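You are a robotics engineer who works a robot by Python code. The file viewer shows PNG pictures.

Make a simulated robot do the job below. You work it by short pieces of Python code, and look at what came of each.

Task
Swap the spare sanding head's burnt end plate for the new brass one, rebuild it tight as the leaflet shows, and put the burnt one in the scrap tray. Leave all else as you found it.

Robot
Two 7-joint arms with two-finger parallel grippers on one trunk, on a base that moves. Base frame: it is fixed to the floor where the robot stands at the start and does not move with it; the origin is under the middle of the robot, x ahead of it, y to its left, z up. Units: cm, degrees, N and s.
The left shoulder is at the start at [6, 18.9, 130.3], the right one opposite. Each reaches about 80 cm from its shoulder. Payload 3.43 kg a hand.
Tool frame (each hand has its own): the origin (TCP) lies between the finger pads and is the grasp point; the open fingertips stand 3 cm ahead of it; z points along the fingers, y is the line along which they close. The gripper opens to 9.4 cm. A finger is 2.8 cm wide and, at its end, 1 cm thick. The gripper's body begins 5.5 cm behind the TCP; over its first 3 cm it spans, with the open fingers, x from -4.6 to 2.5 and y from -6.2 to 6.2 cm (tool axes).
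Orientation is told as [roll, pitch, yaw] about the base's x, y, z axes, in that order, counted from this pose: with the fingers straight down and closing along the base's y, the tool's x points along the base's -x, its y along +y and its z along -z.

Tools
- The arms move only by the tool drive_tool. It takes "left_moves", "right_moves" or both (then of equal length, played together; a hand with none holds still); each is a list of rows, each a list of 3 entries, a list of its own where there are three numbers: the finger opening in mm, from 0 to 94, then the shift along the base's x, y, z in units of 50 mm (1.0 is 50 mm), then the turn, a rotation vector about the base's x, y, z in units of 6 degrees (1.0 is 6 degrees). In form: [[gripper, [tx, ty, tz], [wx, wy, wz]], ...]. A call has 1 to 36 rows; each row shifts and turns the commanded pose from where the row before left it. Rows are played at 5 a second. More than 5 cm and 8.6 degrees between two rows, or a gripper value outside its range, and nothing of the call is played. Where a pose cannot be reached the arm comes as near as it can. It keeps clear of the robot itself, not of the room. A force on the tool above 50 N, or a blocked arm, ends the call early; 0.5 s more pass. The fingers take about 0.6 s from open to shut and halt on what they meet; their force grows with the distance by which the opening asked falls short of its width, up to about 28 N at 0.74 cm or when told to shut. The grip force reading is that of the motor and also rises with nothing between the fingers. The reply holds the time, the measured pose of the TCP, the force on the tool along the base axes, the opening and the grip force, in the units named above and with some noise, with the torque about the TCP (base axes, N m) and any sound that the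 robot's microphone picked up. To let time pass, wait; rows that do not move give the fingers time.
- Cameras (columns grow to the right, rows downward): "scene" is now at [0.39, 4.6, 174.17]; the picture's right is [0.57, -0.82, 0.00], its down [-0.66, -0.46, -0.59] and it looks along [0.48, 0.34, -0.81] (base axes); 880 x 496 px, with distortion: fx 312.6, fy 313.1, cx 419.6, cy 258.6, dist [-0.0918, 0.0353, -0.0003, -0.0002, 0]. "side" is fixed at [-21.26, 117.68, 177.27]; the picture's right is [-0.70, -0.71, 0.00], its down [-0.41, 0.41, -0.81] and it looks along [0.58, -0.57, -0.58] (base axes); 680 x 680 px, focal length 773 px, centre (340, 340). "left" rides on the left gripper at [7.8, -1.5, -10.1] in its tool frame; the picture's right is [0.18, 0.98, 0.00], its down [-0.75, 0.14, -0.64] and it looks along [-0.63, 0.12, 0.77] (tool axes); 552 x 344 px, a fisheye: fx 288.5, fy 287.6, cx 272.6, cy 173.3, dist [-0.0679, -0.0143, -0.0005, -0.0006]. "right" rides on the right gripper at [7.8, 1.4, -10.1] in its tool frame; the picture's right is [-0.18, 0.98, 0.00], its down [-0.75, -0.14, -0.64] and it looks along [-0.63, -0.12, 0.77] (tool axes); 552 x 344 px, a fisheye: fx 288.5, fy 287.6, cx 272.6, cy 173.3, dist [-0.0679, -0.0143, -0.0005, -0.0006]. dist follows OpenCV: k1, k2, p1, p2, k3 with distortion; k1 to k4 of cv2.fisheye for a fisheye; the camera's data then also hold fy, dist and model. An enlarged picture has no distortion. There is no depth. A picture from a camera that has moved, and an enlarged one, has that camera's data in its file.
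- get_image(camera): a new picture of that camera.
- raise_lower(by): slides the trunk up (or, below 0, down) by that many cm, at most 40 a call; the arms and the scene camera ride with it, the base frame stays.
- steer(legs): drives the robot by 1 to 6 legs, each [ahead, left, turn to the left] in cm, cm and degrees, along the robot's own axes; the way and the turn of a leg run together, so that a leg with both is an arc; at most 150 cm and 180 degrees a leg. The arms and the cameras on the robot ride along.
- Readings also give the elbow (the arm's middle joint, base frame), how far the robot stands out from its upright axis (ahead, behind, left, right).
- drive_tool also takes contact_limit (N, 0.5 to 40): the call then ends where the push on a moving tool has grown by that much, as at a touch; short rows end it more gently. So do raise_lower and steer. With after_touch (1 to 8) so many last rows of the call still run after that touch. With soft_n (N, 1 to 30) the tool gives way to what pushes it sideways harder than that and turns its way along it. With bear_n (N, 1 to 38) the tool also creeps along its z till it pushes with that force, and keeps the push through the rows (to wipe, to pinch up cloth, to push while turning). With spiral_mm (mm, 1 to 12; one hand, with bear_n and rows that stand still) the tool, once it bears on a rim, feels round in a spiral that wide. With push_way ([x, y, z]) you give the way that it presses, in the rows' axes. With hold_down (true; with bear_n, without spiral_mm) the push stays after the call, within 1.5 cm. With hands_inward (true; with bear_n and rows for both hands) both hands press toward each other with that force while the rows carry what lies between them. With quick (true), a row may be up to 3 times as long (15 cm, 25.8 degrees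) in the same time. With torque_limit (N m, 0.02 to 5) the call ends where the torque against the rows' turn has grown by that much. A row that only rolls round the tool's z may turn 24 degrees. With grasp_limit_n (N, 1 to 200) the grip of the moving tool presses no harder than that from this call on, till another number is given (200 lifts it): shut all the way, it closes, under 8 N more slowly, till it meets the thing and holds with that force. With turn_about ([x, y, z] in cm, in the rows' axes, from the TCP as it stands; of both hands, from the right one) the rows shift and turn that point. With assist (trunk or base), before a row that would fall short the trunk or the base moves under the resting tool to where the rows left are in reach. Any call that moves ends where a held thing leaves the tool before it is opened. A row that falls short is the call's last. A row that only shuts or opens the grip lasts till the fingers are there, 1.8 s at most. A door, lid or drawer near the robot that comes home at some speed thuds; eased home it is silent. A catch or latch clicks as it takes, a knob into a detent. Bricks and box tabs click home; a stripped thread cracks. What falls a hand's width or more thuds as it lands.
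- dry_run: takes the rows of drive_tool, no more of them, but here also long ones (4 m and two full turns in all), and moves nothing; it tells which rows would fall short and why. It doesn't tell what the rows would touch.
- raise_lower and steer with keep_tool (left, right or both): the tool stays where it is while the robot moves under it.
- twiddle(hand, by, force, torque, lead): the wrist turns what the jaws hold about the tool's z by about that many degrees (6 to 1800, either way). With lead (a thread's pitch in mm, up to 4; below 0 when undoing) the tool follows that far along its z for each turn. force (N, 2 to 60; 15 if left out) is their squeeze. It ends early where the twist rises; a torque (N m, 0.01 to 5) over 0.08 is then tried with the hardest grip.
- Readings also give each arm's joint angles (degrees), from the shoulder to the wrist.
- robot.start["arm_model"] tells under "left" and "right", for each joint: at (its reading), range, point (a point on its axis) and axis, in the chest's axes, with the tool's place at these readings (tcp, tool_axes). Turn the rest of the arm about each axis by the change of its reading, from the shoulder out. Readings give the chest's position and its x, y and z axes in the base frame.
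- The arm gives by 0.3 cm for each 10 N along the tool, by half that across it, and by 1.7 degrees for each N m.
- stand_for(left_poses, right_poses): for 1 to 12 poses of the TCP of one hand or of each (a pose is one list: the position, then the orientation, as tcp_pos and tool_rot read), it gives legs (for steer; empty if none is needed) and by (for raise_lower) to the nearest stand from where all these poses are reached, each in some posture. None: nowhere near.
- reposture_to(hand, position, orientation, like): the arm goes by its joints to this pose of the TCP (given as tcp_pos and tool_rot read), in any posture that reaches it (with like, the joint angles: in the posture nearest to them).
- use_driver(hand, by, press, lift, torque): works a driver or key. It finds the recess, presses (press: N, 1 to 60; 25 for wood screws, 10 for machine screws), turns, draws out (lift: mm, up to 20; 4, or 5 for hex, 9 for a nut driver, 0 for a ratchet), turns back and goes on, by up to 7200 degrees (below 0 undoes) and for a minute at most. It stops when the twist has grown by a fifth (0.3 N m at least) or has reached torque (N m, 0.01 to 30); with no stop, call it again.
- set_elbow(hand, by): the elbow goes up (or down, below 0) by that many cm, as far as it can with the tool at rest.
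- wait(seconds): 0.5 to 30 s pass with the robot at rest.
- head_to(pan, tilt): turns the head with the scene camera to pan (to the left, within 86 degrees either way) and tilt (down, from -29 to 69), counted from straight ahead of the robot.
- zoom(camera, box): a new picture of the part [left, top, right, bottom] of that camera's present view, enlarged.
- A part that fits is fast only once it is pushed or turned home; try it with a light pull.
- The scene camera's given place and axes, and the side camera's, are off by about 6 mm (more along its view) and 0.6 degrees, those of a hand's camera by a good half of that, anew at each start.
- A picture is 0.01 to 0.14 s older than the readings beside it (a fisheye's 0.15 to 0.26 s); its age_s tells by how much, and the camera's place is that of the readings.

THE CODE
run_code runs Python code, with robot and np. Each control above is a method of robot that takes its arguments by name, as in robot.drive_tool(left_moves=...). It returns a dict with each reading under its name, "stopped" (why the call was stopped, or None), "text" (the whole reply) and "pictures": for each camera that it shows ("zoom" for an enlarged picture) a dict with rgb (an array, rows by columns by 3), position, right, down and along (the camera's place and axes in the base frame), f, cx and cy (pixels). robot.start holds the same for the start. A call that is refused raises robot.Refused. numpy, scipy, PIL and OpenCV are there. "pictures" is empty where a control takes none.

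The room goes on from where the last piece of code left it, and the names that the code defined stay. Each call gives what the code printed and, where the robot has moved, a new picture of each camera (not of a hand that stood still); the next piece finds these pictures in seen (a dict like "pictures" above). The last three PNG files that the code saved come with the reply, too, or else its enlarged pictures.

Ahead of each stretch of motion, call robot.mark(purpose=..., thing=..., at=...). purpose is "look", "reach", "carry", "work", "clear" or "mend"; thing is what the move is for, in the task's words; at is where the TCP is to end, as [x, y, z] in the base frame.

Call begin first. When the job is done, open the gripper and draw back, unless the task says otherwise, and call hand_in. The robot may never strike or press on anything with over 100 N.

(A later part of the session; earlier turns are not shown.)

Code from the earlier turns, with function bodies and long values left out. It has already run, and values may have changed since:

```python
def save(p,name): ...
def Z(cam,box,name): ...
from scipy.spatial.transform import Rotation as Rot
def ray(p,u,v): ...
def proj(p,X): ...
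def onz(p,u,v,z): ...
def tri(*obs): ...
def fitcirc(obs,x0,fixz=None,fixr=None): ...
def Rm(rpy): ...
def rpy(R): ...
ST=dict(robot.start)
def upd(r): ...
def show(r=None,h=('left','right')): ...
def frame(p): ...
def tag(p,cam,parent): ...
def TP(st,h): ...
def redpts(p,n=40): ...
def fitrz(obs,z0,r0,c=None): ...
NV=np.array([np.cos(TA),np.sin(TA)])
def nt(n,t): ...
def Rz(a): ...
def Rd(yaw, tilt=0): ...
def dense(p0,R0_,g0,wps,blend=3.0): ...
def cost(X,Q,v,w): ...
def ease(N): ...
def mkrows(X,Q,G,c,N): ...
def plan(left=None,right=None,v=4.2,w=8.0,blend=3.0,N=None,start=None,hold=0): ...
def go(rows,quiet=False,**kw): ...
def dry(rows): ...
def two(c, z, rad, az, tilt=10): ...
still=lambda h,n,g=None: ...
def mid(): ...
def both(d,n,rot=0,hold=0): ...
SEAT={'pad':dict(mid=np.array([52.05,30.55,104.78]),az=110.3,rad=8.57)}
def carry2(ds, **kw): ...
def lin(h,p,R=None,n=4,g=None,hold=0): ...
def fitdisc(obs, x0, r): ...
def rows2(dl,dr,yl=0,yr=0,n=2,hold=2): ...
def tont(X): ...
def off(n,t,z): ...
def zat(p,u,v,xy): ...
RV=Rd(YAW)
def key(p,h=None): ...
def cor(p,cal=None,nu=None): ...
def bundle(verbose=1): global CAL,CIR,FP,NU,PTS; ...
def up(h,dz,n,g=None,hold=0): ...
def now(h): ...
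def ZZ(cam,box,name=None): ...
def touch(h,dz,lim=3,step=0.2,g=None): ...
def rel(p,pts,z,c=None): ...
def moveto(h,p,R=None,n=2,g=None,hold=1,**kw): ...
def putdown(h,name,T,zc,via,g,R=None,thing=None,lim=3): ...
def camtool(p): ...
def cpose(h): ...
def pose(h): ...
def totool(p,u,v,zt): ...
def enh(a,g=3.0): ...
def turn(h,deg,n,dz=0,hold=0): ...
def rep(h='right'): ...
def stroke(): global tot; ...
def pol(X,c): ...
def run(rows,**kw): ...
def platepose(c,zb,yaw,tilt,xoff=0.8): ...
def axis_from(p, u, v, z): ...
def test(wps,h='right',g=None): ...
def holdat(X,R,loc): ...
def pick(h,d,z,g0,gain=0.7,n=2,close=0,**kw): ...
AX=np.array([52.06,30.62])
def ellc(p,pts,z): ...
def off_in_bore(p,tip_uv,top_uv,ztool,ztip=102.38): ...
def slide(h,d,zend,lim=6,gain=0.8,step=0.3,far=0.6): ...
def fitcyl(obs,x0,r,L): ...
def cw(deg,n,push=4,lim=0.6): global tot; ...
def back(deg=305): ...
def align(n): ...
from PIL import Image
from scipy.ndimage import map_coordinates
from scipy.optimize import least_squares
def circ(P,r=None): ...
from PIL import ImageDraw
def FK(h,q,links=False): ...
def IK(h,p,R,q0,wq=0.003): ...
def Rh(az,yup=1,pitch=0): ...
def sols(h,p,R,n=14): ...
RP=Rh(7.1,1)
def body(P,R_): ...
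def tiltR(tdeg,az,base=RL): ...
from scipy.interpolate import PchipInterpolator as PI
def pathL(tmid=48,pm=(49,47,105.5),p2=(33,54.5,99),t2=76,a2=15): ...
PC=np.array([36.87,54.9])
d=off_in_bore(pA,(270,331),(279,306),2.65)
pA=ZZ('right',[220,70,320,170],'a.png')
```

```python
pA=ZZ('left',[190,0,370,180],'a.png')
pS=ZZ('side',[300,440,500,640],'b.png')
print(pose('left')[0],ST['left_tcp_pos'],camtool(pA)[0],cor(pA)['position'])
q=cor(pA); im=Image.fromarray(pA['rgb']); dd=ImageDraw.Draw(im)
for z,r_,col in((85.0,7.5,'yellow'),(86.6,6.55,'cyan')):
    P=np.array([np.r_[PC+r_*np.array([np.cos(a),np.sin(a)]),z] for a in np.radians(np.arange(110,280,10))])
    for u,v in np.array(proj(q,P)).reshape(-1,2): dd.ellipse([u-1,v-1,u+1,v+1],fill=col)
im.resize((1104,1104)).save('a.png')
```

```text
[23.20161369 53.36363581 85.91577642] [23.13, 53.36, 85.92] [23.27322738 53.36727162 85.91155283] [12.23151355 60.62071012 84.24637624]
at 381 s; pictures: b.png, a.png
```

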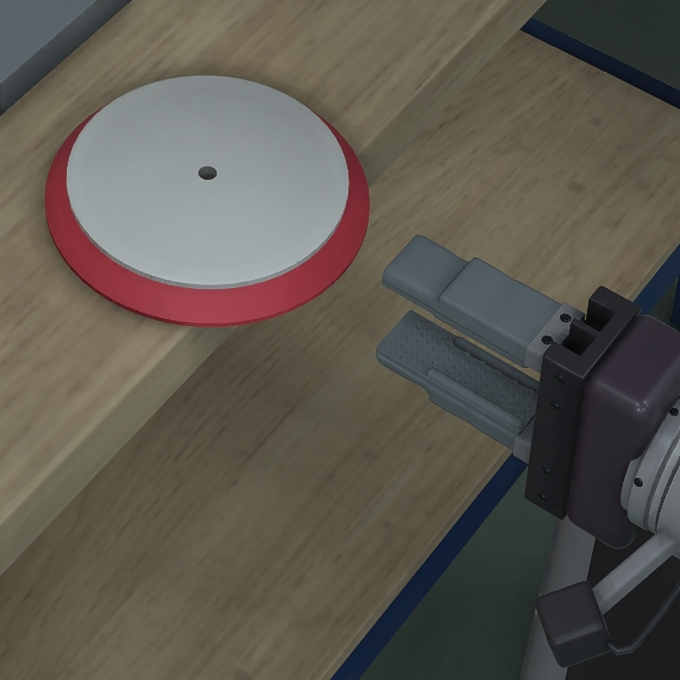

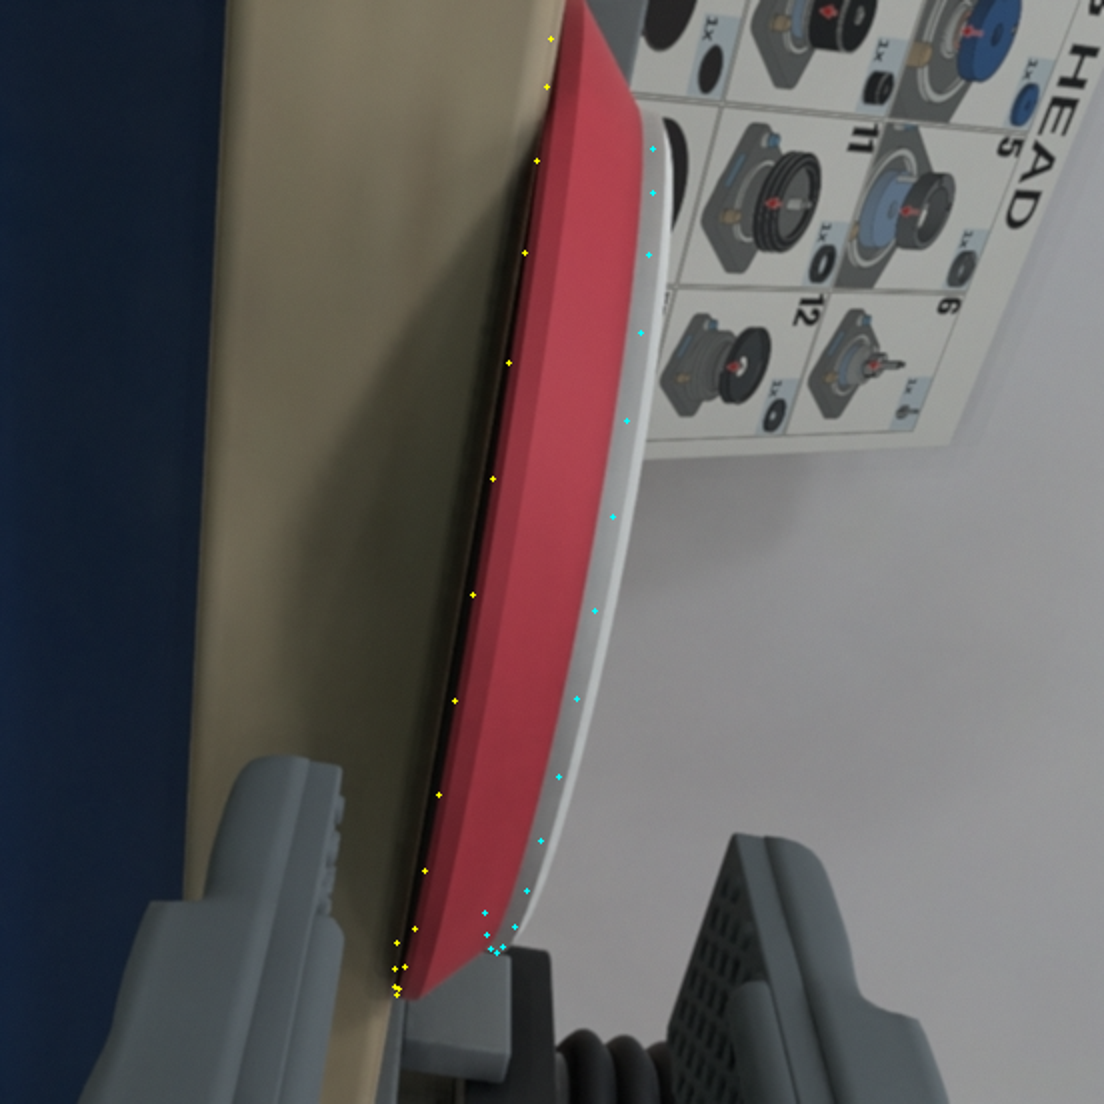

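```python
robot.mark(purpose='clear',thing='washer',at=[52.1,30.7,113.5])
r=run(plan(right=[(np.r_[pose('right')[0][:2],107],RV,38),(np.array([52.1,30.7,113.5]),RV,22)],hold=0))
tg=np.r_[PC-7.3*NV[:2],85.98]
robot.mark(purpose='reach',thing='pad',at=tg.round(2).tolist())
rows=lin('left',tg,RP,n=7,g=40,hold=1)
for i in range(4,8): rows[i][0]=32
r=run({'left_moves':rows},contact_limit=5)
print(pose('left')[0],tg,tont(pose('left')[0][:2]))
pA=ZZ('left',[190,20,370,200],'a.png')
pS=ZZ('side',[300,440,460,600],'b.png')
pR=ZZ('right',[170,0,370,200],'c.png')
```

```text
stopped: None t 381.9
right [51.82, 30.75, 113.6] [0.3, -0.4, 7.2] F [-0.2, -1.0, 0.1] M [0.02, -0.03, 0.0] w 2.18 0.0
right joints allow a turn about the tool's z of: [120.0, -210.0]
stopped: None t 385.0
left [29.72, 54.0, 85.97] [90.0, -0.2, -83.1] F [0.9, 0.4, -0.1] M [0.0, -0.02, -0.01] w 3.22 0.2
left joints allow a turn about the tool's z of: [80.0, -280.0]
[29.80964776 53.9747744  85.967048  ] [29.62597685 53.99770922 85.98      ] [36.25242735 49.876376  ]
at 385 s; pictures: scene, right, left, side, a.png, b.png, c.png
```

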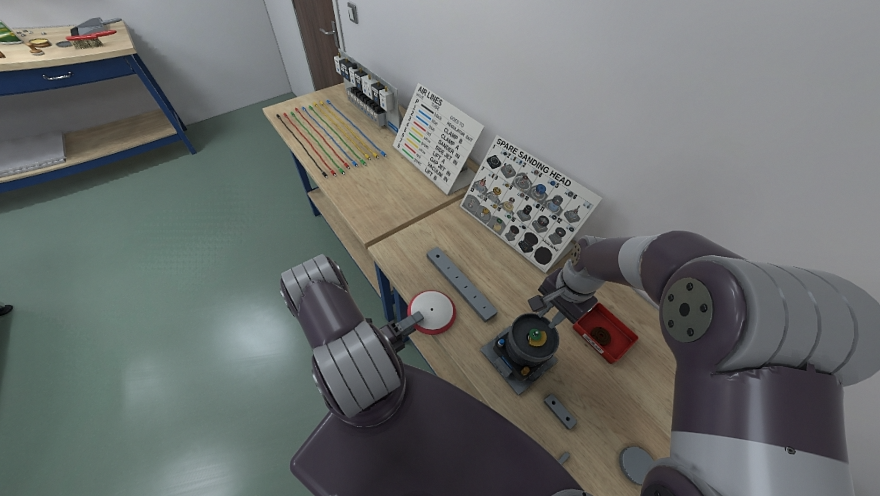

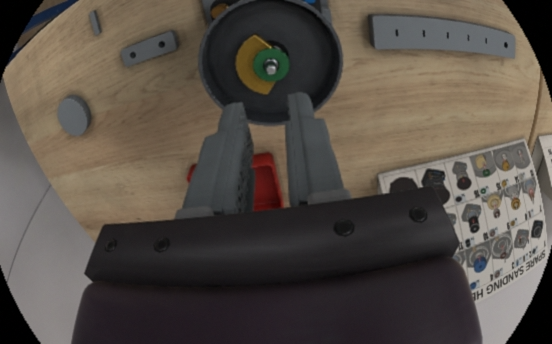

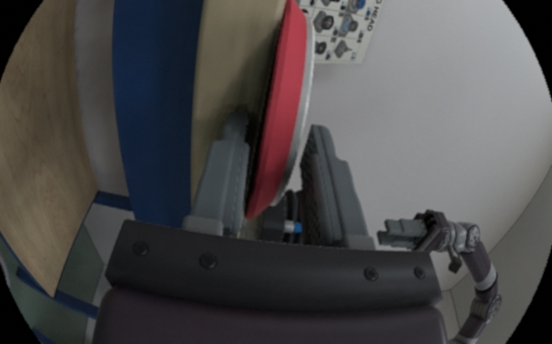

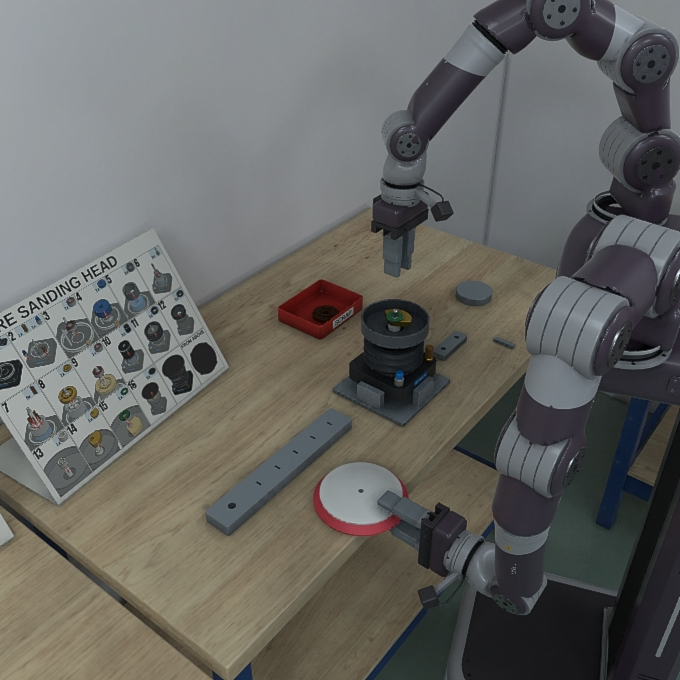

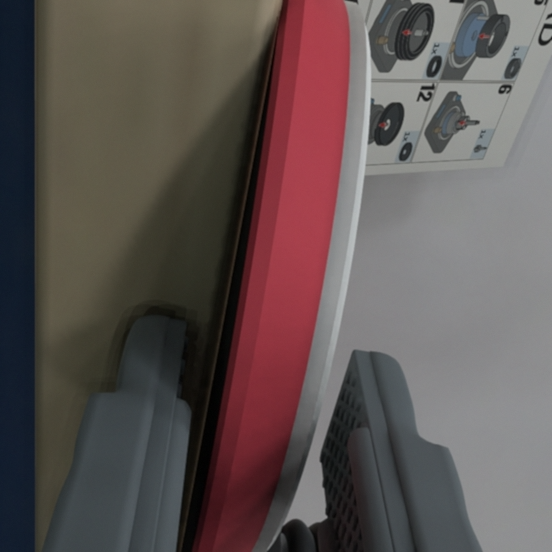

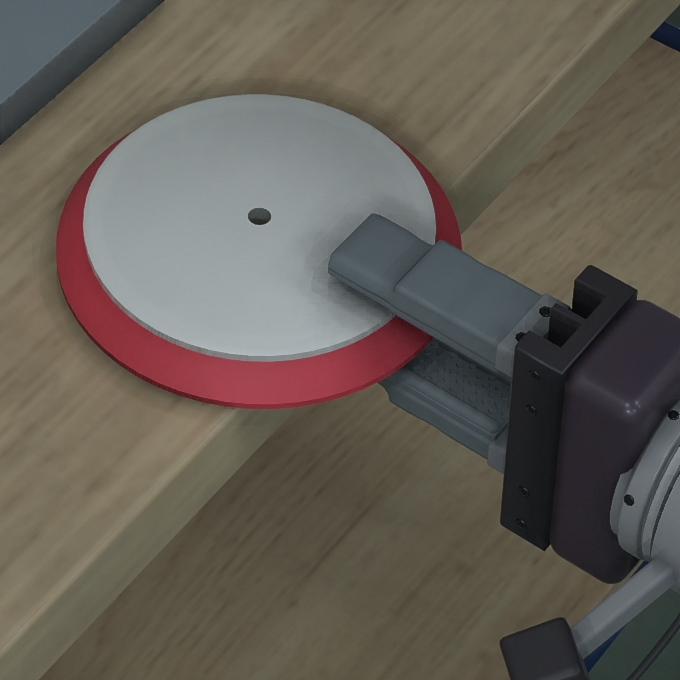

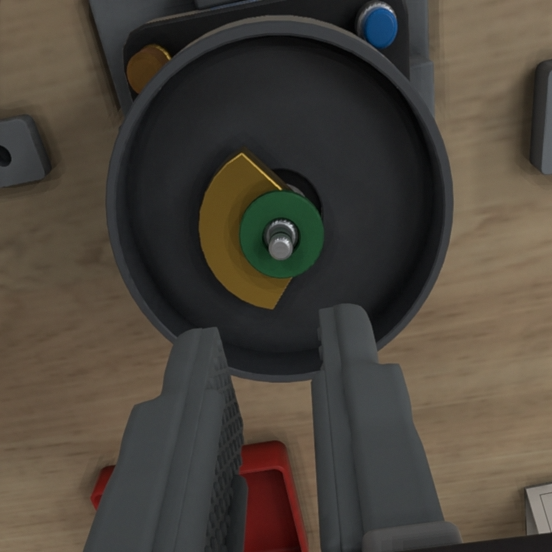

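```python
r=go({'left_moves':still('left',1,22)+still('left',2,0)},grasp_limit_n=200)
print(pose('left')[0],rpy(pose('left')[1]))
G0=pose('left')
pA0=ZZ('left',[190,0,420,230],'a.png')
pS0=ZZ('side',[300,440,460,600],'b.png')
pC0=ZZ('scene',[385,270,475,360],'c.png')
```

```text
stopped: None t 385.9
left [29.71, 54.05, 85.93] [90.2, 0.1, -83.1] F [0.2, -0.6, 0.1] M [0.0, -0.04, 0.0] w 2.0 28.5
left joints allow a turn about the tool's z of: [80.0, -280.0]
[29.76478912 53.94810326 85.89878675] [ 9.01709030e+01  7.75184233e-02 -8.31367854e+01]
at 386 s; pictures: scene, left, side, a.png, b.png, c.png
```

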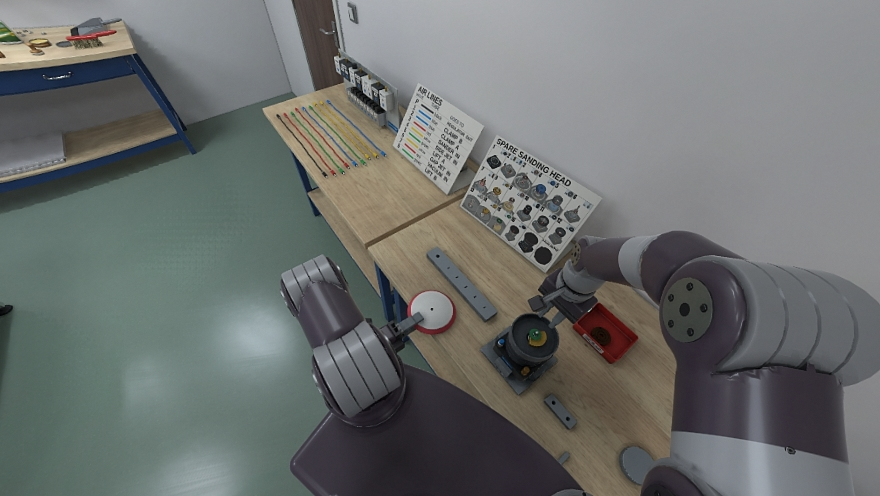

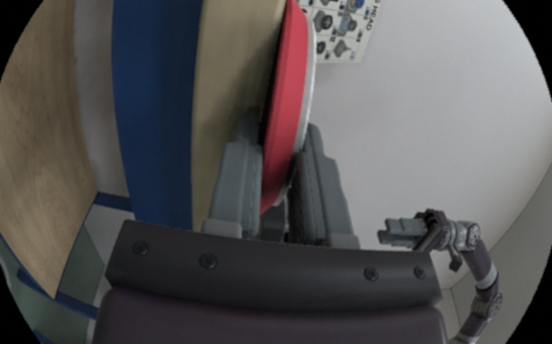

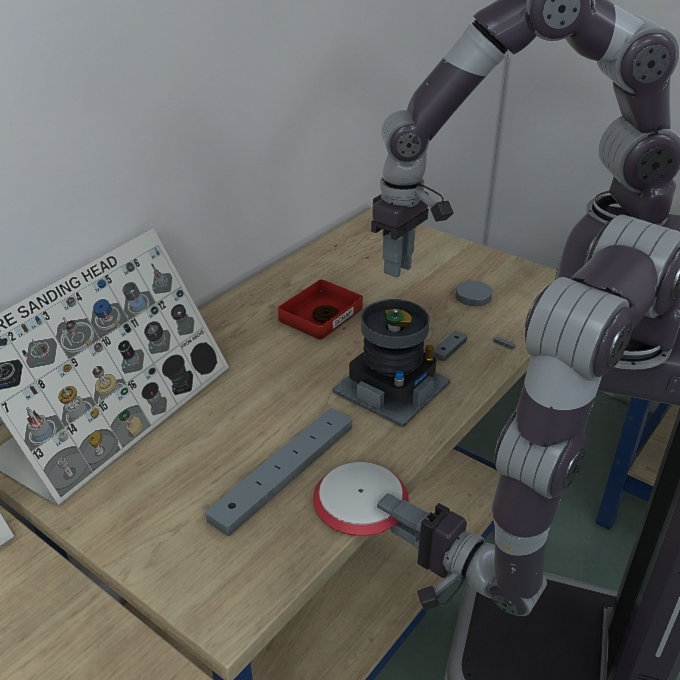

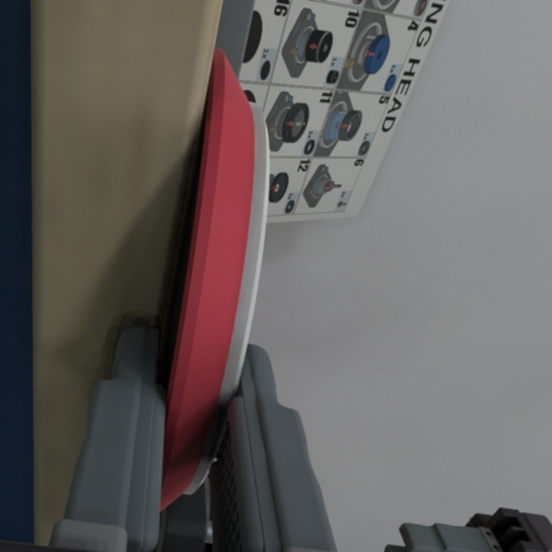

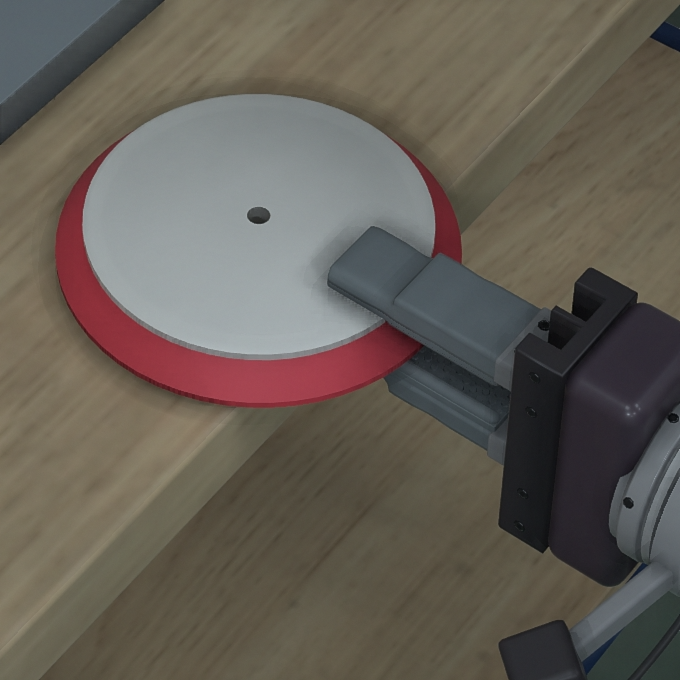

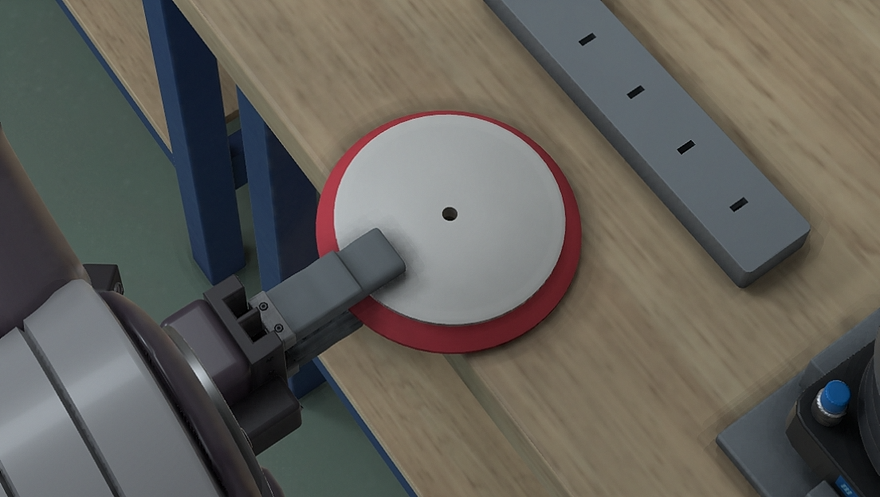

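```python
def tri2(obs):
    A=np.zeros((3,3));b=np.zeros(3); rs=[]
    for p,u,v in obs:
        o,d=ray(cor(p),u,v); d=d/np.linalg.norm(d); M=np.eye(3)-np.outer(d,d); A+=M; b+=M@o; rs.append((o,M))
    X=np.linalg.solve(A,b); return X,max(np.linalg.norm(M@(X-o)) for o,M in rs)
Hh,e=tri2([(pS0,258.5,215),(pC0,449.5,213.5)]); print('hole',Hh,e,G0[1].T@(Hh-G0[0]))
a,e=tri2([(pS0,372,228),(pC0,405,263)]); b,e2=tri2([(pS0,330,267),(pC0,378,229)]); print('tips',G0[1].T@(a-G0[0]),e,G0[1].T@(b-G0[0]),e2)
HT=G0[1].T@(Hh-G0[0]); HT[1]=0
AP=np.array([52.1,30.72]); AZP=-28; RQ=Rh(AZP,-1)
TQ=np.r_[AP,104.6]-RQ@HT; print(HT,TQ)
def Rroll(az,ro): return Rh(az,1)@Rot.from_euler('z',ro,degrees=True).as_matrix()
print(np.abs(Rroll(AZP,180)-RQ).max())
pa=G0[0]
s=[0,.1,.22,.6,.88,1.0]
P=np.array([pa,pa+[-0.5,-0.06,4],pa+[-0.5,-0.5,12.5],[33.5,46.5,105.0],np.r_[TQ[:2]+[-2.5,2.3],105.3],TQ]); fp=PI(s,P)
fr=PI([0,.15,.72,1],[0,0,180,180]); fa=PI([0,.2,.9,1],[6.9,6.9,AZP,AZP])
WPL=[(fp(u),Rroll(float(fa(u)),float(fr(u))),0) for u in np.linspace(0,1,51)[1:]]
qq=np.array(ST['left_joint angles'])
ring=np.array([HT+[7.5*np.cos(a),y,7.5*np.sin(a)] for a in np.radians(np.arange(0,360,15)) for y in(-1,1)])
for P_,R_,g_ in WPL[1::2]:
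    qq,e=IK('left',P_,R_,qq,0.01); B=P_+ring@R_.T
    rr=np.linalg.norm(B[:,:2]-AP,axis=1); near=B[rr<8]
    print(P_.round(1),qq.round(0),round(e,2),'padlow',B[:,2].min().round(1),'top',B[:,2].max().round(1),'rmin',rr.min().round(1),near[:,2].min().round(1) if len(near) else None)
rowsL=plan(left=WPL,blend=0,w=8,v=2.6,hold=2); print(len(rowsL['left_moves']))
print(robot.dry_run(**rowsL)['text'][:600])
```

```text
hole [36.7927647  55.02250128 86.92289932] 0.008701157369192062 [0.22824541 1.00260424 7.10902716]
tips [-1.14551904  1.90873387  3.0085345 ] 0.02679995646941946 [1.37619757 1.95468204 3.0111638 ] 0.03204824901976962
[0.22824541 0.         7.10902716] [ 45.93025631  34.25901483 104.6       ]
1.2246467991473532e-16
[29.5 53.9 87.2] [  69.   89.   65.   39.  -89.  -90. -102.] 0.0 padlow 86.2 top 88.2 rmin 21.4 None
[29.3 53.9 88.9] [  69.   83.   68.   42.  -90.  -90. -103.] 0.0 padlow 87.9 top 89.9 rmin 21.5 None
[29.3 53.9 91.1] [  70.   76.   71.   47.  -90.  -90. -104.] 0.01 padlow 90.1 top 92.1 rmin 21.4 None
[29.3 53.7 94.4] [  70.   67.   75.   54.  -90.  -90. -106.] 0.01 padlow 93.4 top 95.5 rmin 21.3 None
[29.3 53.6 97.5] [  70.   58.   79.   61.  -90.  -90. -111.] 0.01 padlow 96.0 top 99.0 rmin 21.1 None
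[29.3 53.3 99. ] [  70.   52.   81.   63.  -90.  -90. -119.] 0.01 padlow 96.5 top 101.6 rmin 20.9 None
[ 29.4  52.9 100.2] [  69.   48.   84.   63.  -91.  -90. -130.] 0.01 padlow 96.3 top 104.2 rmin 20.6 None
[ 29.7  52.4 101.2] [  69.   43.   88.   63.  -92.  -90. -143.] 0.01 padlow 95.9 top 106.8 rmin 20.4 None
[ 30.   51.8 102.1] [  68.   39.   92.   62.  -93.  -89. -158.] 0.01 padlow 95.6 top 109.0 rmin 20.3 None
[ 30.4  51.1 102.9] [  66.   34.   95.   61.  -94.  -89. -172.] 0.54 padlow 95.7 top 110.6 rmin 20.1 None
[ 30.9  50.3 103.6] [  63.   31.   95.   55. -101.  -89. -172.] 4.53 padlow 96.3 top 111.3 rmin 19.1 None
[ 31.5  49.4 104.1] [  59.   26.   95.   50. -107.  -87. -172.] 8.5 padlow 97.0 top 111.7 rmin 16.7 None
[ 32.1  48.4 104.6] [  53.   20.   95.   49. -111.  -84. -172.] 12.27 padlow 98.3 top 111.2 rmin 14.3 None
[ 32.8  47.5 104.9] [  46.    4.   95.   58. -115.  -75. -172.] 15.58 padlow 99.9 top 110.1 rmin 12.3 None
[ 33.5  46.5 105. ] [  35.  -18.   95.   73. -118.  -60. -172.] 18.04 padlow 101.5 top 108.7 rmin 10.6 None
[ 34.4  45.3 105.1] [  26.  -18.   95.   70. -122.  -55. -172.] 19.71 padlow 102.9 top 107.4 rmin 8.9 None
[ 35.8  43.9 105.1] [  18.  -18.   95.   68. -124.  -49. -172.] 20.58 padlow 103.8 top 106.5 rmin 6.9 104.2
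[ 37.3  42.3 105.2] [  11.  -18.   95.   67. -124.  -46. -172.] 20.63 padlow 104.2 top 106.2 rmin 4.6 104.2
[ 39.   40.7 105.2] [   6.  -18.   95.   67. -123.  -43. -172.] 20.25 padlow 104.2 top 106.2 rmin 2.2 104.2
[ 40.7  39.1 105.3] [   1.  -18.   95.   66. -121.  -40. -172.] 19.84 padlow 104.3 top 106.3 rmin 0.6 104.3
[ 42.2  37.7 105.3] [  -4.  -18.   95.   66. -120.  -37. -172.] 19.45 padlow 104.3 top 106.3 rmin 2.4 104.3
[ 43.4  36.6 105.3] [  -7.  -18.   95.   65. -119.  -35. -172.] 19.12 padlow 104.3 top 106.3 rmin 4.1 104.3
[ 44.4  35.7 105.2] [ -10.  -18.   95.   65. -117.  -32. -172.] 18.87 padlow 104.2 top 106.2 rmin 5.4 104.2
[ 45.2  34.9 104.9] [ -13.  -18.   95.   65. -116.  -29. -172.] 18.69 padlow 103.9 top 105.9 rmin 6.5 103.9
[ 45.9  34.3 104.6] [ -16.  -18.   95.   65. -115.  -26. -172.] 18.55 padlow 103.6 top 105.6 rmin 7.5 103.6
36
left hand would fall short: row 15, 16, 17, 18, 19, 20, 21, 22, 23, 24, 25, 26, 27, 28, 29, 30, 31, 32, 33 (row 15: joint 3, 7 at its end (1 is at the shoulder); short by 0.5 cm and 7.0 degrees; another posture of the arm reaches the last pose; with assist the robot looks for a place from which the rows are in reach)
at 386 s; pictures: scene, side
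```

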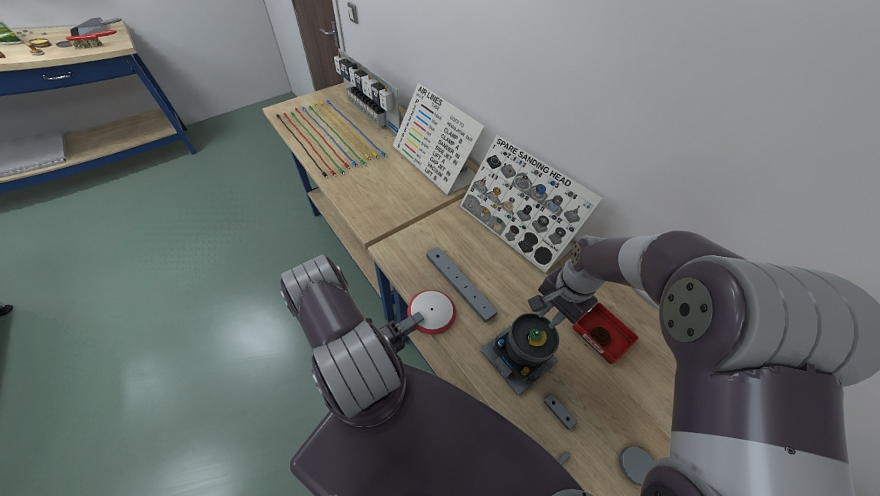

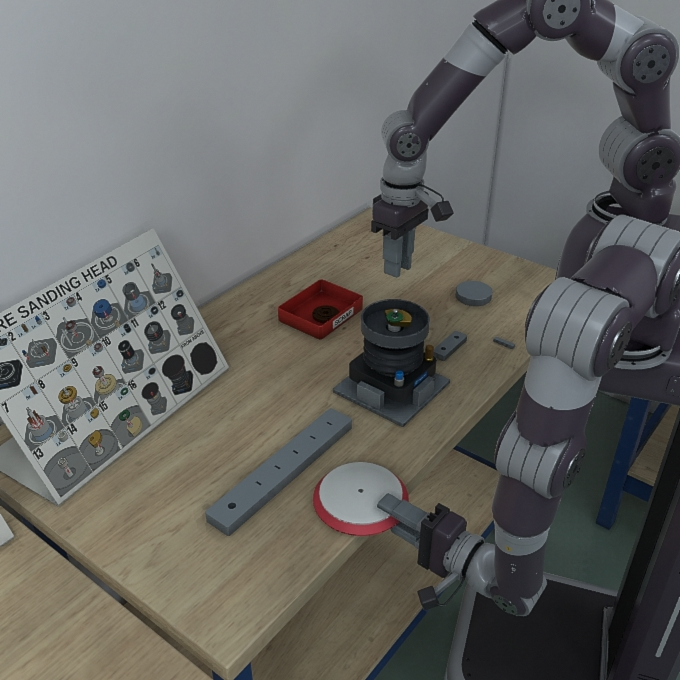

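```python
HT=np.array([0.13,0,7.1]); TQ=np.r_[AP,104.4]-RQ@HT
P=np.array([pa,pa+[-0.4,-0.05,4],pa+[0.3,-0.3,12.5],[36,47.5,104.8],np.r_[TQ[:2]+[-2.2,2.4],105.0],TQ]); fp=PI(s,P)
fr=PI([0,.15,.68,1],[0,0,-180,-180])
WPL=[(fp(u),Rroll(float(fa(u)),float(fr(u))),0) for u in np.linspace(0,1,51)[1:]]
qq=np.array(ST['left_joint angles'])
for P_,R_,g_ in WPL[1::2]:
    qq,e=IK('left',P_,R_,qq,0.01); B=P_+ring@R_.T
    rr=np.linalg.norm(B[:,:2]-AP,axis=1); near=B[rr<8]; cam=P_+R_@np.array([9.5,-1.5,-9])
    print(P_.round(1),qq.round(0),round(e,2),'padlow',B[:,2].min().round(1),'top',B[:,2].max().round(1),'rmin',rr.min().round(1),near[:,2].min().round(1) if len(near) else None,'cam',cam.round(0))
rowsL=plan(left=WPL,blend=0,w=8,v=2.6,hold=0); print(len(rowsL['left_moves']))
print(robot.dry_run(**rowsL)['text'][:600])
```

```text
[29.5 53.9 87.2] [  69.   89.   65.   39.  -89.  -90. -102.] 0.0 padlow 86.2 top 88.2 rmin 21.4 None cam [19. 62. 86.]
[29.4 53.9 88.9] [  69.   83.   68.   42.  -89.  -90. -103.] 0.0 padlow 87.9 top 89.9 rmin 21.4 None cam [19. 62. 87.]
[29.4 53.9 91.1] [  69.   76.   71.   47.  -89.  -90. -104.] 0.01 padlow 90.1 top 92.1 rmin 21.4 None cam [19. 62. 90.]
[29.6 53.8 94.5] [  68.   67.   75.   54.  -89.  -90. -106.] 0.01 padlow 93.4 top 95.5 rmin 21.2 None cam [20. 62. 93.]
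[29.9 53.7 97.5] [  68.   58.   77.   62.  -88.  -91. -103.] 0.01 padlow 95.9 top 99.1 rmin 20.9 None cam [20. 62. 95.]
[30.2 53.6 99. ] [ 66.  55.  76.  67. -87. -91. -95.] 0.0 padlow 96.2 top 101.7 rmin 20.6 None cam [20. 61. 95.]
[ 30.6  53.3 100.1] [ 65.  53.  74.  72. -87. -91. -82.] 0.01 padlow 95.7 top 104.3 rmin 20.3 None cam [21. 60. 94.]
[ 31.1  52.9 101.1] [ 64.  52.  72.  77. -87. -91. -67.] 0.01 padlow 95.1 top 106.9 rmin 20.2 None cam [22. 58. 93.]
[ 31.7  52.3 102. ] [ 62.  52.  68.  81. -87. -91. -49.] 0.01 padlow 94.7 top 108.9 rmin 20.5 None cam [23. 55. 93.]
[ 32.3  51.7 102.8] [ 60.  52.  65.  86. -88. -91. -30.] 0.01 padlow 95.0 top 110.1 rmin 20.5 None cam [23. 51. 93.]
[ 33.   51.  103.5] [ 58.  53.  61.  90. -88. -91. -11.] 0.01 padlow 95.7 top 110.8 rmin 18.7 None cam [24. 48. 95.]
[ 33.7  50.2 104. ] [ 56.  54.  57.  93. -88. -91.   8.] 0.01 padlow 96.9 top 110.7 rmin 15.9 None cam [24. 45. 97.]
[ 34.4  49.3 104.4] [ 53.  55.  54.  96. -89. -91.  26.] 0.01 padlow 98.7 top 109.8 rmin 13.4 None cam [ 24.  42. 100.]
[ 35.2  48.4 104.7] [ 50.  56.  51.  98. -89. -91.  41.] 0.01 padlow 100.7 top 108.5 rmin 11.5 None cam [ 25.  41. 102.]
[ 36.   47.5 104.8] [ 47.  57.  49.  99. -89. -90.  54.] 0.01 padlow 102.3 top 107.2 rmin 9.9 None cam [ 25.  40. 104.]
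[ 36.9  46.3 104.8] [ 44.  58.  47. 100. -88. -91.  62.] 0.0 padlow 103.5 top 106.2 rmin 8.3 None cam [ 25.  40. 106.]
[ 38.   44.8 104.9] [ 39.  58.  47. 101. -87. -92.  65.] 0.0 padlow 103.9 top 105.9 rmin 6.3 103.9 cam [ 26.  39. 106.]
[ 39.2  43.  104.9] [ 34.  58.  47. 101. -84. -93.  64.] 0.0 padlow 103.9 top 105.9 rmin 3.9 103.9 cam [ 27.  38. 106.]
[ 40.4  41.2 105. ] [ 29.  58.  47. 101. -81. -94.  64.] 0.0 padlow 104.0 top 106.0 rmin 1.5 104.0 cam [ 28.  36. 106.]
[ 41.6  39.4 105. ] [ 23.  58.  47. 101. -77. -96.  64.] 0.0 padlow 104.0 top 106.0 rmin 0.9 104.0 cam [ 29.  35. 106.]
[ 42.7  37.8 105. ] [ 17.  58.  47. 101. -74. -98.  65.] 0.0 padlow 104.0 top 106.0 rmin 2.8 104.0 cam [ 30.  33. 106.]
[ 43.7  36.6 105. ] [ 13.  58.  47. 101. -70. -99.  66.] 0.0 padlow 104.0 top 106.0 rmin 4.3 104.0 cam [ 31.  32. 106.]
[ 44.5  35.6 104.9] [   9.   58.   47.  101.  -67. -101.   66.] 0.0 padlow 103.9 top 105.9 rmin 5.5 103.9 cam [ 32.  31. 106.]
[ 45.2  34.8 104.7] [   6.   59.   47.  101.  -64. -102.   67.] 0.0 padlow 103.7 top 105.7 rmin 6.6 103.7 cam [ 33.  31. 106.]
[ 45.9  34.2 104.4] [   3.   59.   46.  100.  -61. -103.   68.] 0.0 padlow 103.4 top 105.4 rmin 7.4 103.4 cam [ 33.  30. 106.]
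34
every row is in reach
at 386 s; pictures: scene, side
```

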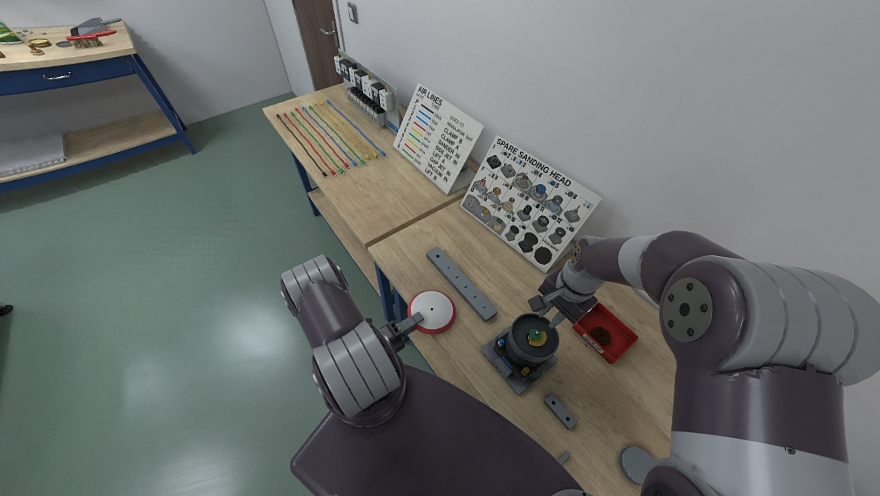

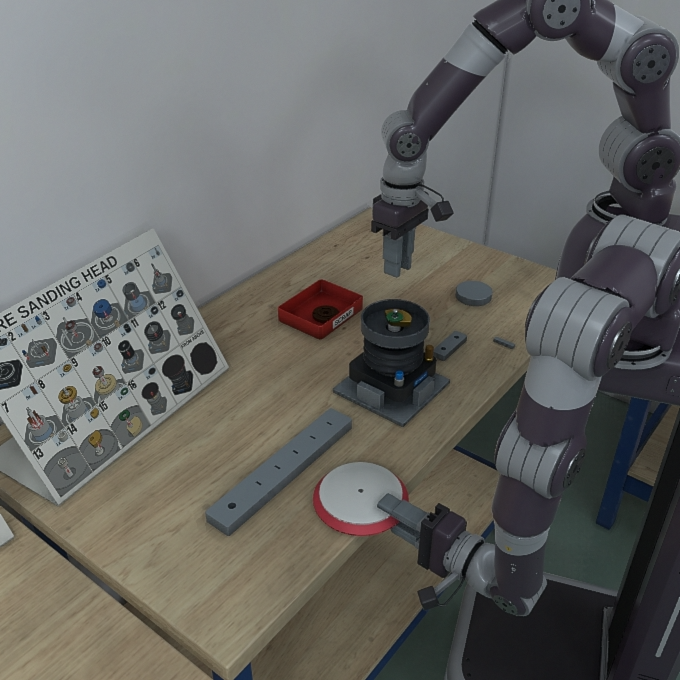

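```python
PINR=ZZ('right',[230,25,310,105],'a.png'); PINS=ZZ('side',[365,285,425,345],'b.png'); PINC=ZZ('scene',[500,305,570,375],'c.png')
PINRw=ZZ('right',[170,0,370,200])
robot.mark(purpose='carry',thing='pad',at=[TQ[0],TQ[1],103.0])
rowsL=plan(left=WPL,blend=0,w=8,v=2.6,hold=2); print(len(rowsL['left_moves']))
r=run(rowsL)
print(pose('left')[0],TQ,np.degrees(Rot.from_matrix(pose('left')[1]@RQ.T).as_rotvec()),ST['left_joint angles'])
```

```text
36
stopped: None t 393.1
left [45.88, 34.07, 104.38] [-90.0, -0.4, 61.6] F [0.3, 0.3, -1.9] M [0.04, 0.12, -0.02] w 2.03 28.3
left joints allow a turn about the tool's z of: [250.0, -110.0]
[ 45.91703242  34.05623602 104.46554727] [ 45.89210339  34.16803128 104.4       ] [ 0.31211842 -0.21091468 -0.34223622] [3.2, 58.4, 47.2, 99.7, -61.3, -102.8, 67.6]
at 393 s; pictures: scene, left, side, a.png, b.png, c.png
```

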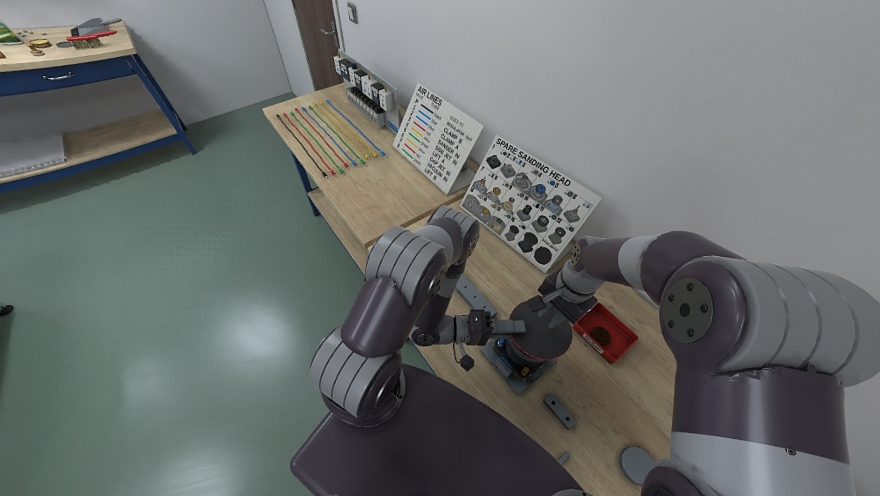

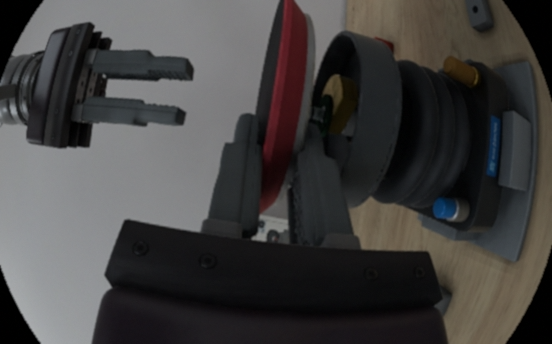

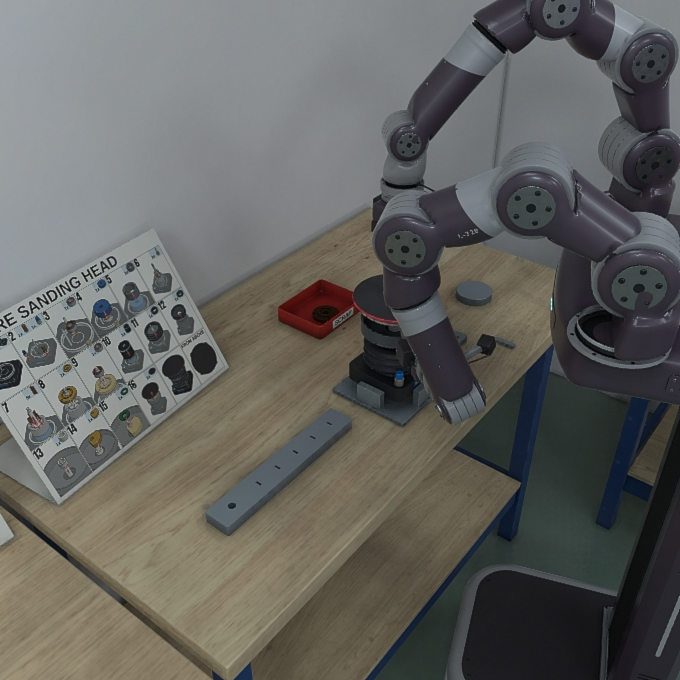

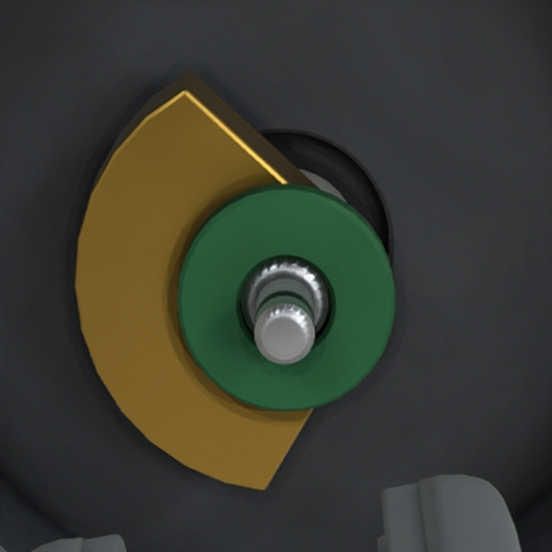

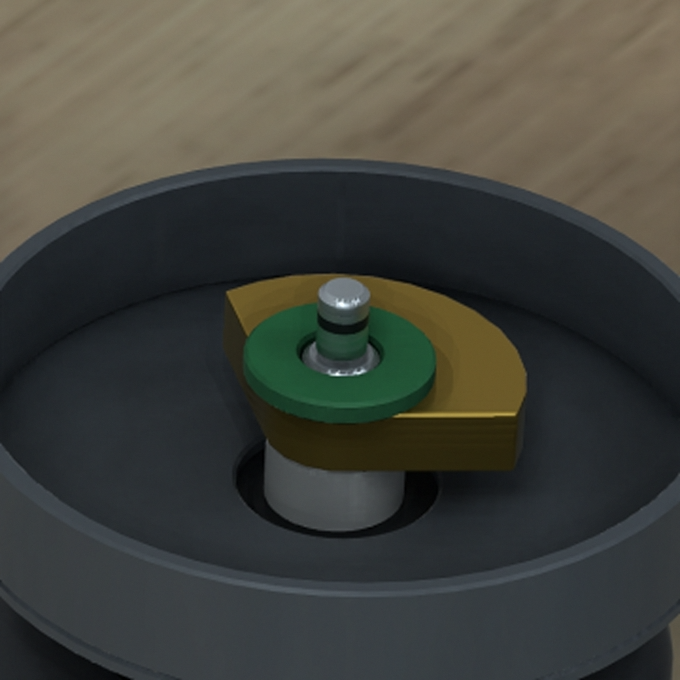

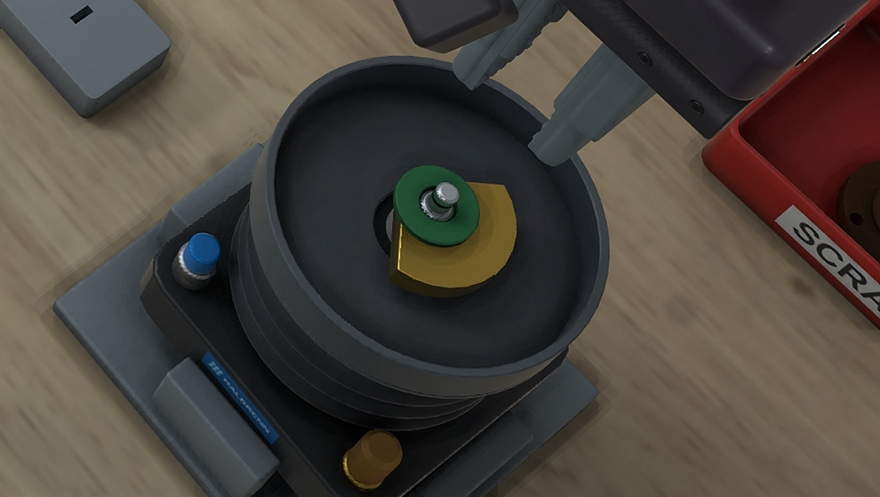

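```python
pR=ZZ('right',[165,0,375,210],'a.png')
pL=ZZ('left',[230,0,450,220],'b.png')
pC=ZZ('scene',[495,290,585,380],'c.png')
pS=ZZ('side',[340,265,440,365])
pLz=ZZ('left',[290,75,360,145])
print('pin R',onz(cor(PINR),284,338,102.38+camtool(PINR)[0][2]-113.55),'S',onz(cor(PINS),344,290,102.38),'C',onz(cor(PINC),447,192,102.38), tri2([(PINS,344,290),(PINC,447,192)]),tri2([(PINS,344,290),(PINR,284,338)]))
print(pose('right')[0],camtool(PINR)[0],camtool(pR)[0])
```

```text
pin R [ 52.24894168  30.65416525 102.28378234] S [ 52.11374969  30.69968427 102.38      ] C [ 52.02839364  30.73098691 102.38      ] (array([ 52.04898551,  30.73771679, 102.40440569]), np.float64(0.03097307128357322)) (array([ 52.20382564,  30.64038488, 102.32523052]), np.float64(0.032309945845425944))
[ 52.0836139   30.66369444 113.493174  ] [ 52.19582493  30.62020788 113.45378234] [ 52.12722781  30.60738888 113.376348  ]
at 393 s; pictures: a.png, b.png, c.png
```

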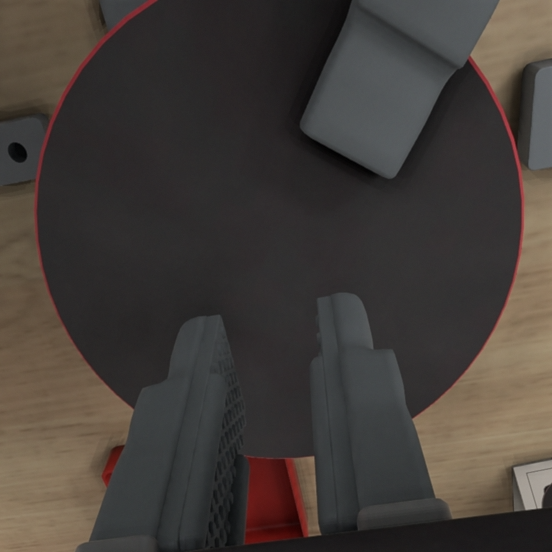

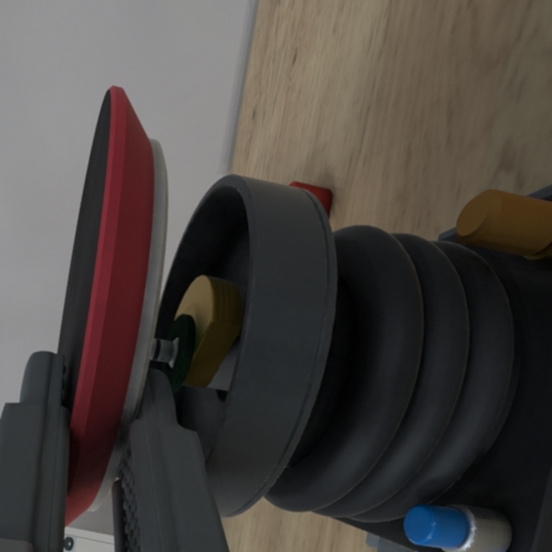

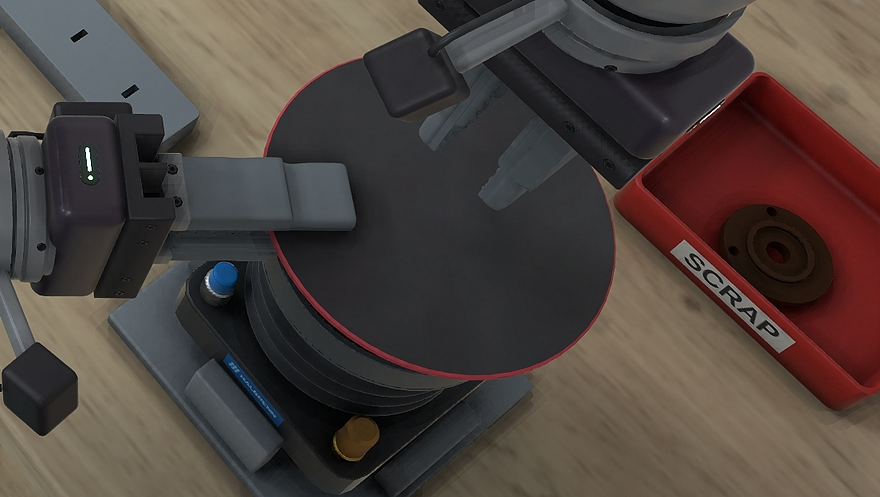

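```python
from scipy.ndimage import gaussian_filter
def padedge(p,c,z,r=7.5,span=0.7,thr=25):
    q=cor(p); im=p['rgb'].astype(float); red=im[...,0]-0.5*(im[...,1]+im[...,2])*1.25; H_,W_=red.shape; out=[]
    for a in np.radians(np.arange(0,360,5)):
        rr=np.arange(r-span,r+span,0.01); P=np.c_[c[0]+rr*np.cos(a),c[1]+rr*np.sin(a),np.full(len(rr),z)]
        uv=np.array(proj(q,P)).reshape(-1,2)
        if uv.min()<1 or uv[:,0].max()>W_-2 or uv[:,1].max()>H_-2: continue
        v=map_coordinates(red,[uv[:,1],uv[:,0]],order=1)
        if v.max()<thr or v[0]>12: continue
        k=v.argmax(); h=(v.max()+v[0])/2; i=k
        while i>0 and v[i]>h: i-=1
        out.append(P[i,:2]+(P[i+1,:2]-P[i,:2])*0.5)   # inner edge of the red ring = edge of the black face
    return np.array(out)
def cfit(P,r=None):
    f=lambda x: np.linalg.norm(P-x[:2],axis=1)-(r or x[2])
    o=least_squares(f,np.r_[AX,7.4],loss='soft_l1',f_scale=0.02); return o.x.round(3),np.median(np.abs(o.fun)).round(3),len(P)
zt=pose('left')[0][2]+1.0
for nm,p in(('R',pR),('C',pC),('S',pS)):
    for dz in(-0.15,0,0.15):
        P=padedge(p,AP,zt+dz); print(nm,round(zt+dz,2),cfit(P) if len(P)>8 else len(P))
tl,Rl=pose('left'); print('kinematic hole',(tl+Rl@HT).round(2))
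save(PINRw,'a.png'); save(pLz,'b.png'); save(pS,'c.png')
```

```text
R 105.32 (array([52.085, 30.632,  7.43 ]), np.float64(0.008), 35)
R 105.47 (array([52.021, 30.636,  7.369]), np.float64(0.01), 32)
R 105.62 (array([51.959, 30.64 ,  7.31 ]), np.float64(0.009), 31)
C 105.32 (array([52.036, 30.65 ,  7.474]), np.float64(0.018), 45)
C 105.47 (array([51.952, 30.621,  7.457]), np.float64(0.015), 46)
C 105.62 (array([51.873, 30.595,  7.444]), np.float64(0.017), 47)
S 105.32 (array([52.016, 30.335,  7.764]), np.float64(0.007), 22)
S 105.47 (array([51.865, 30.528,  7.738]), np.float64(0.007), 21)
S 105.62 (array([51.713, 30.687,  7.741]), np.float64(0.005), 21)
kinematic hole [ 52.1   30.57 104.47]
at 393 s; pictures: a.png, b.png, c.png
```

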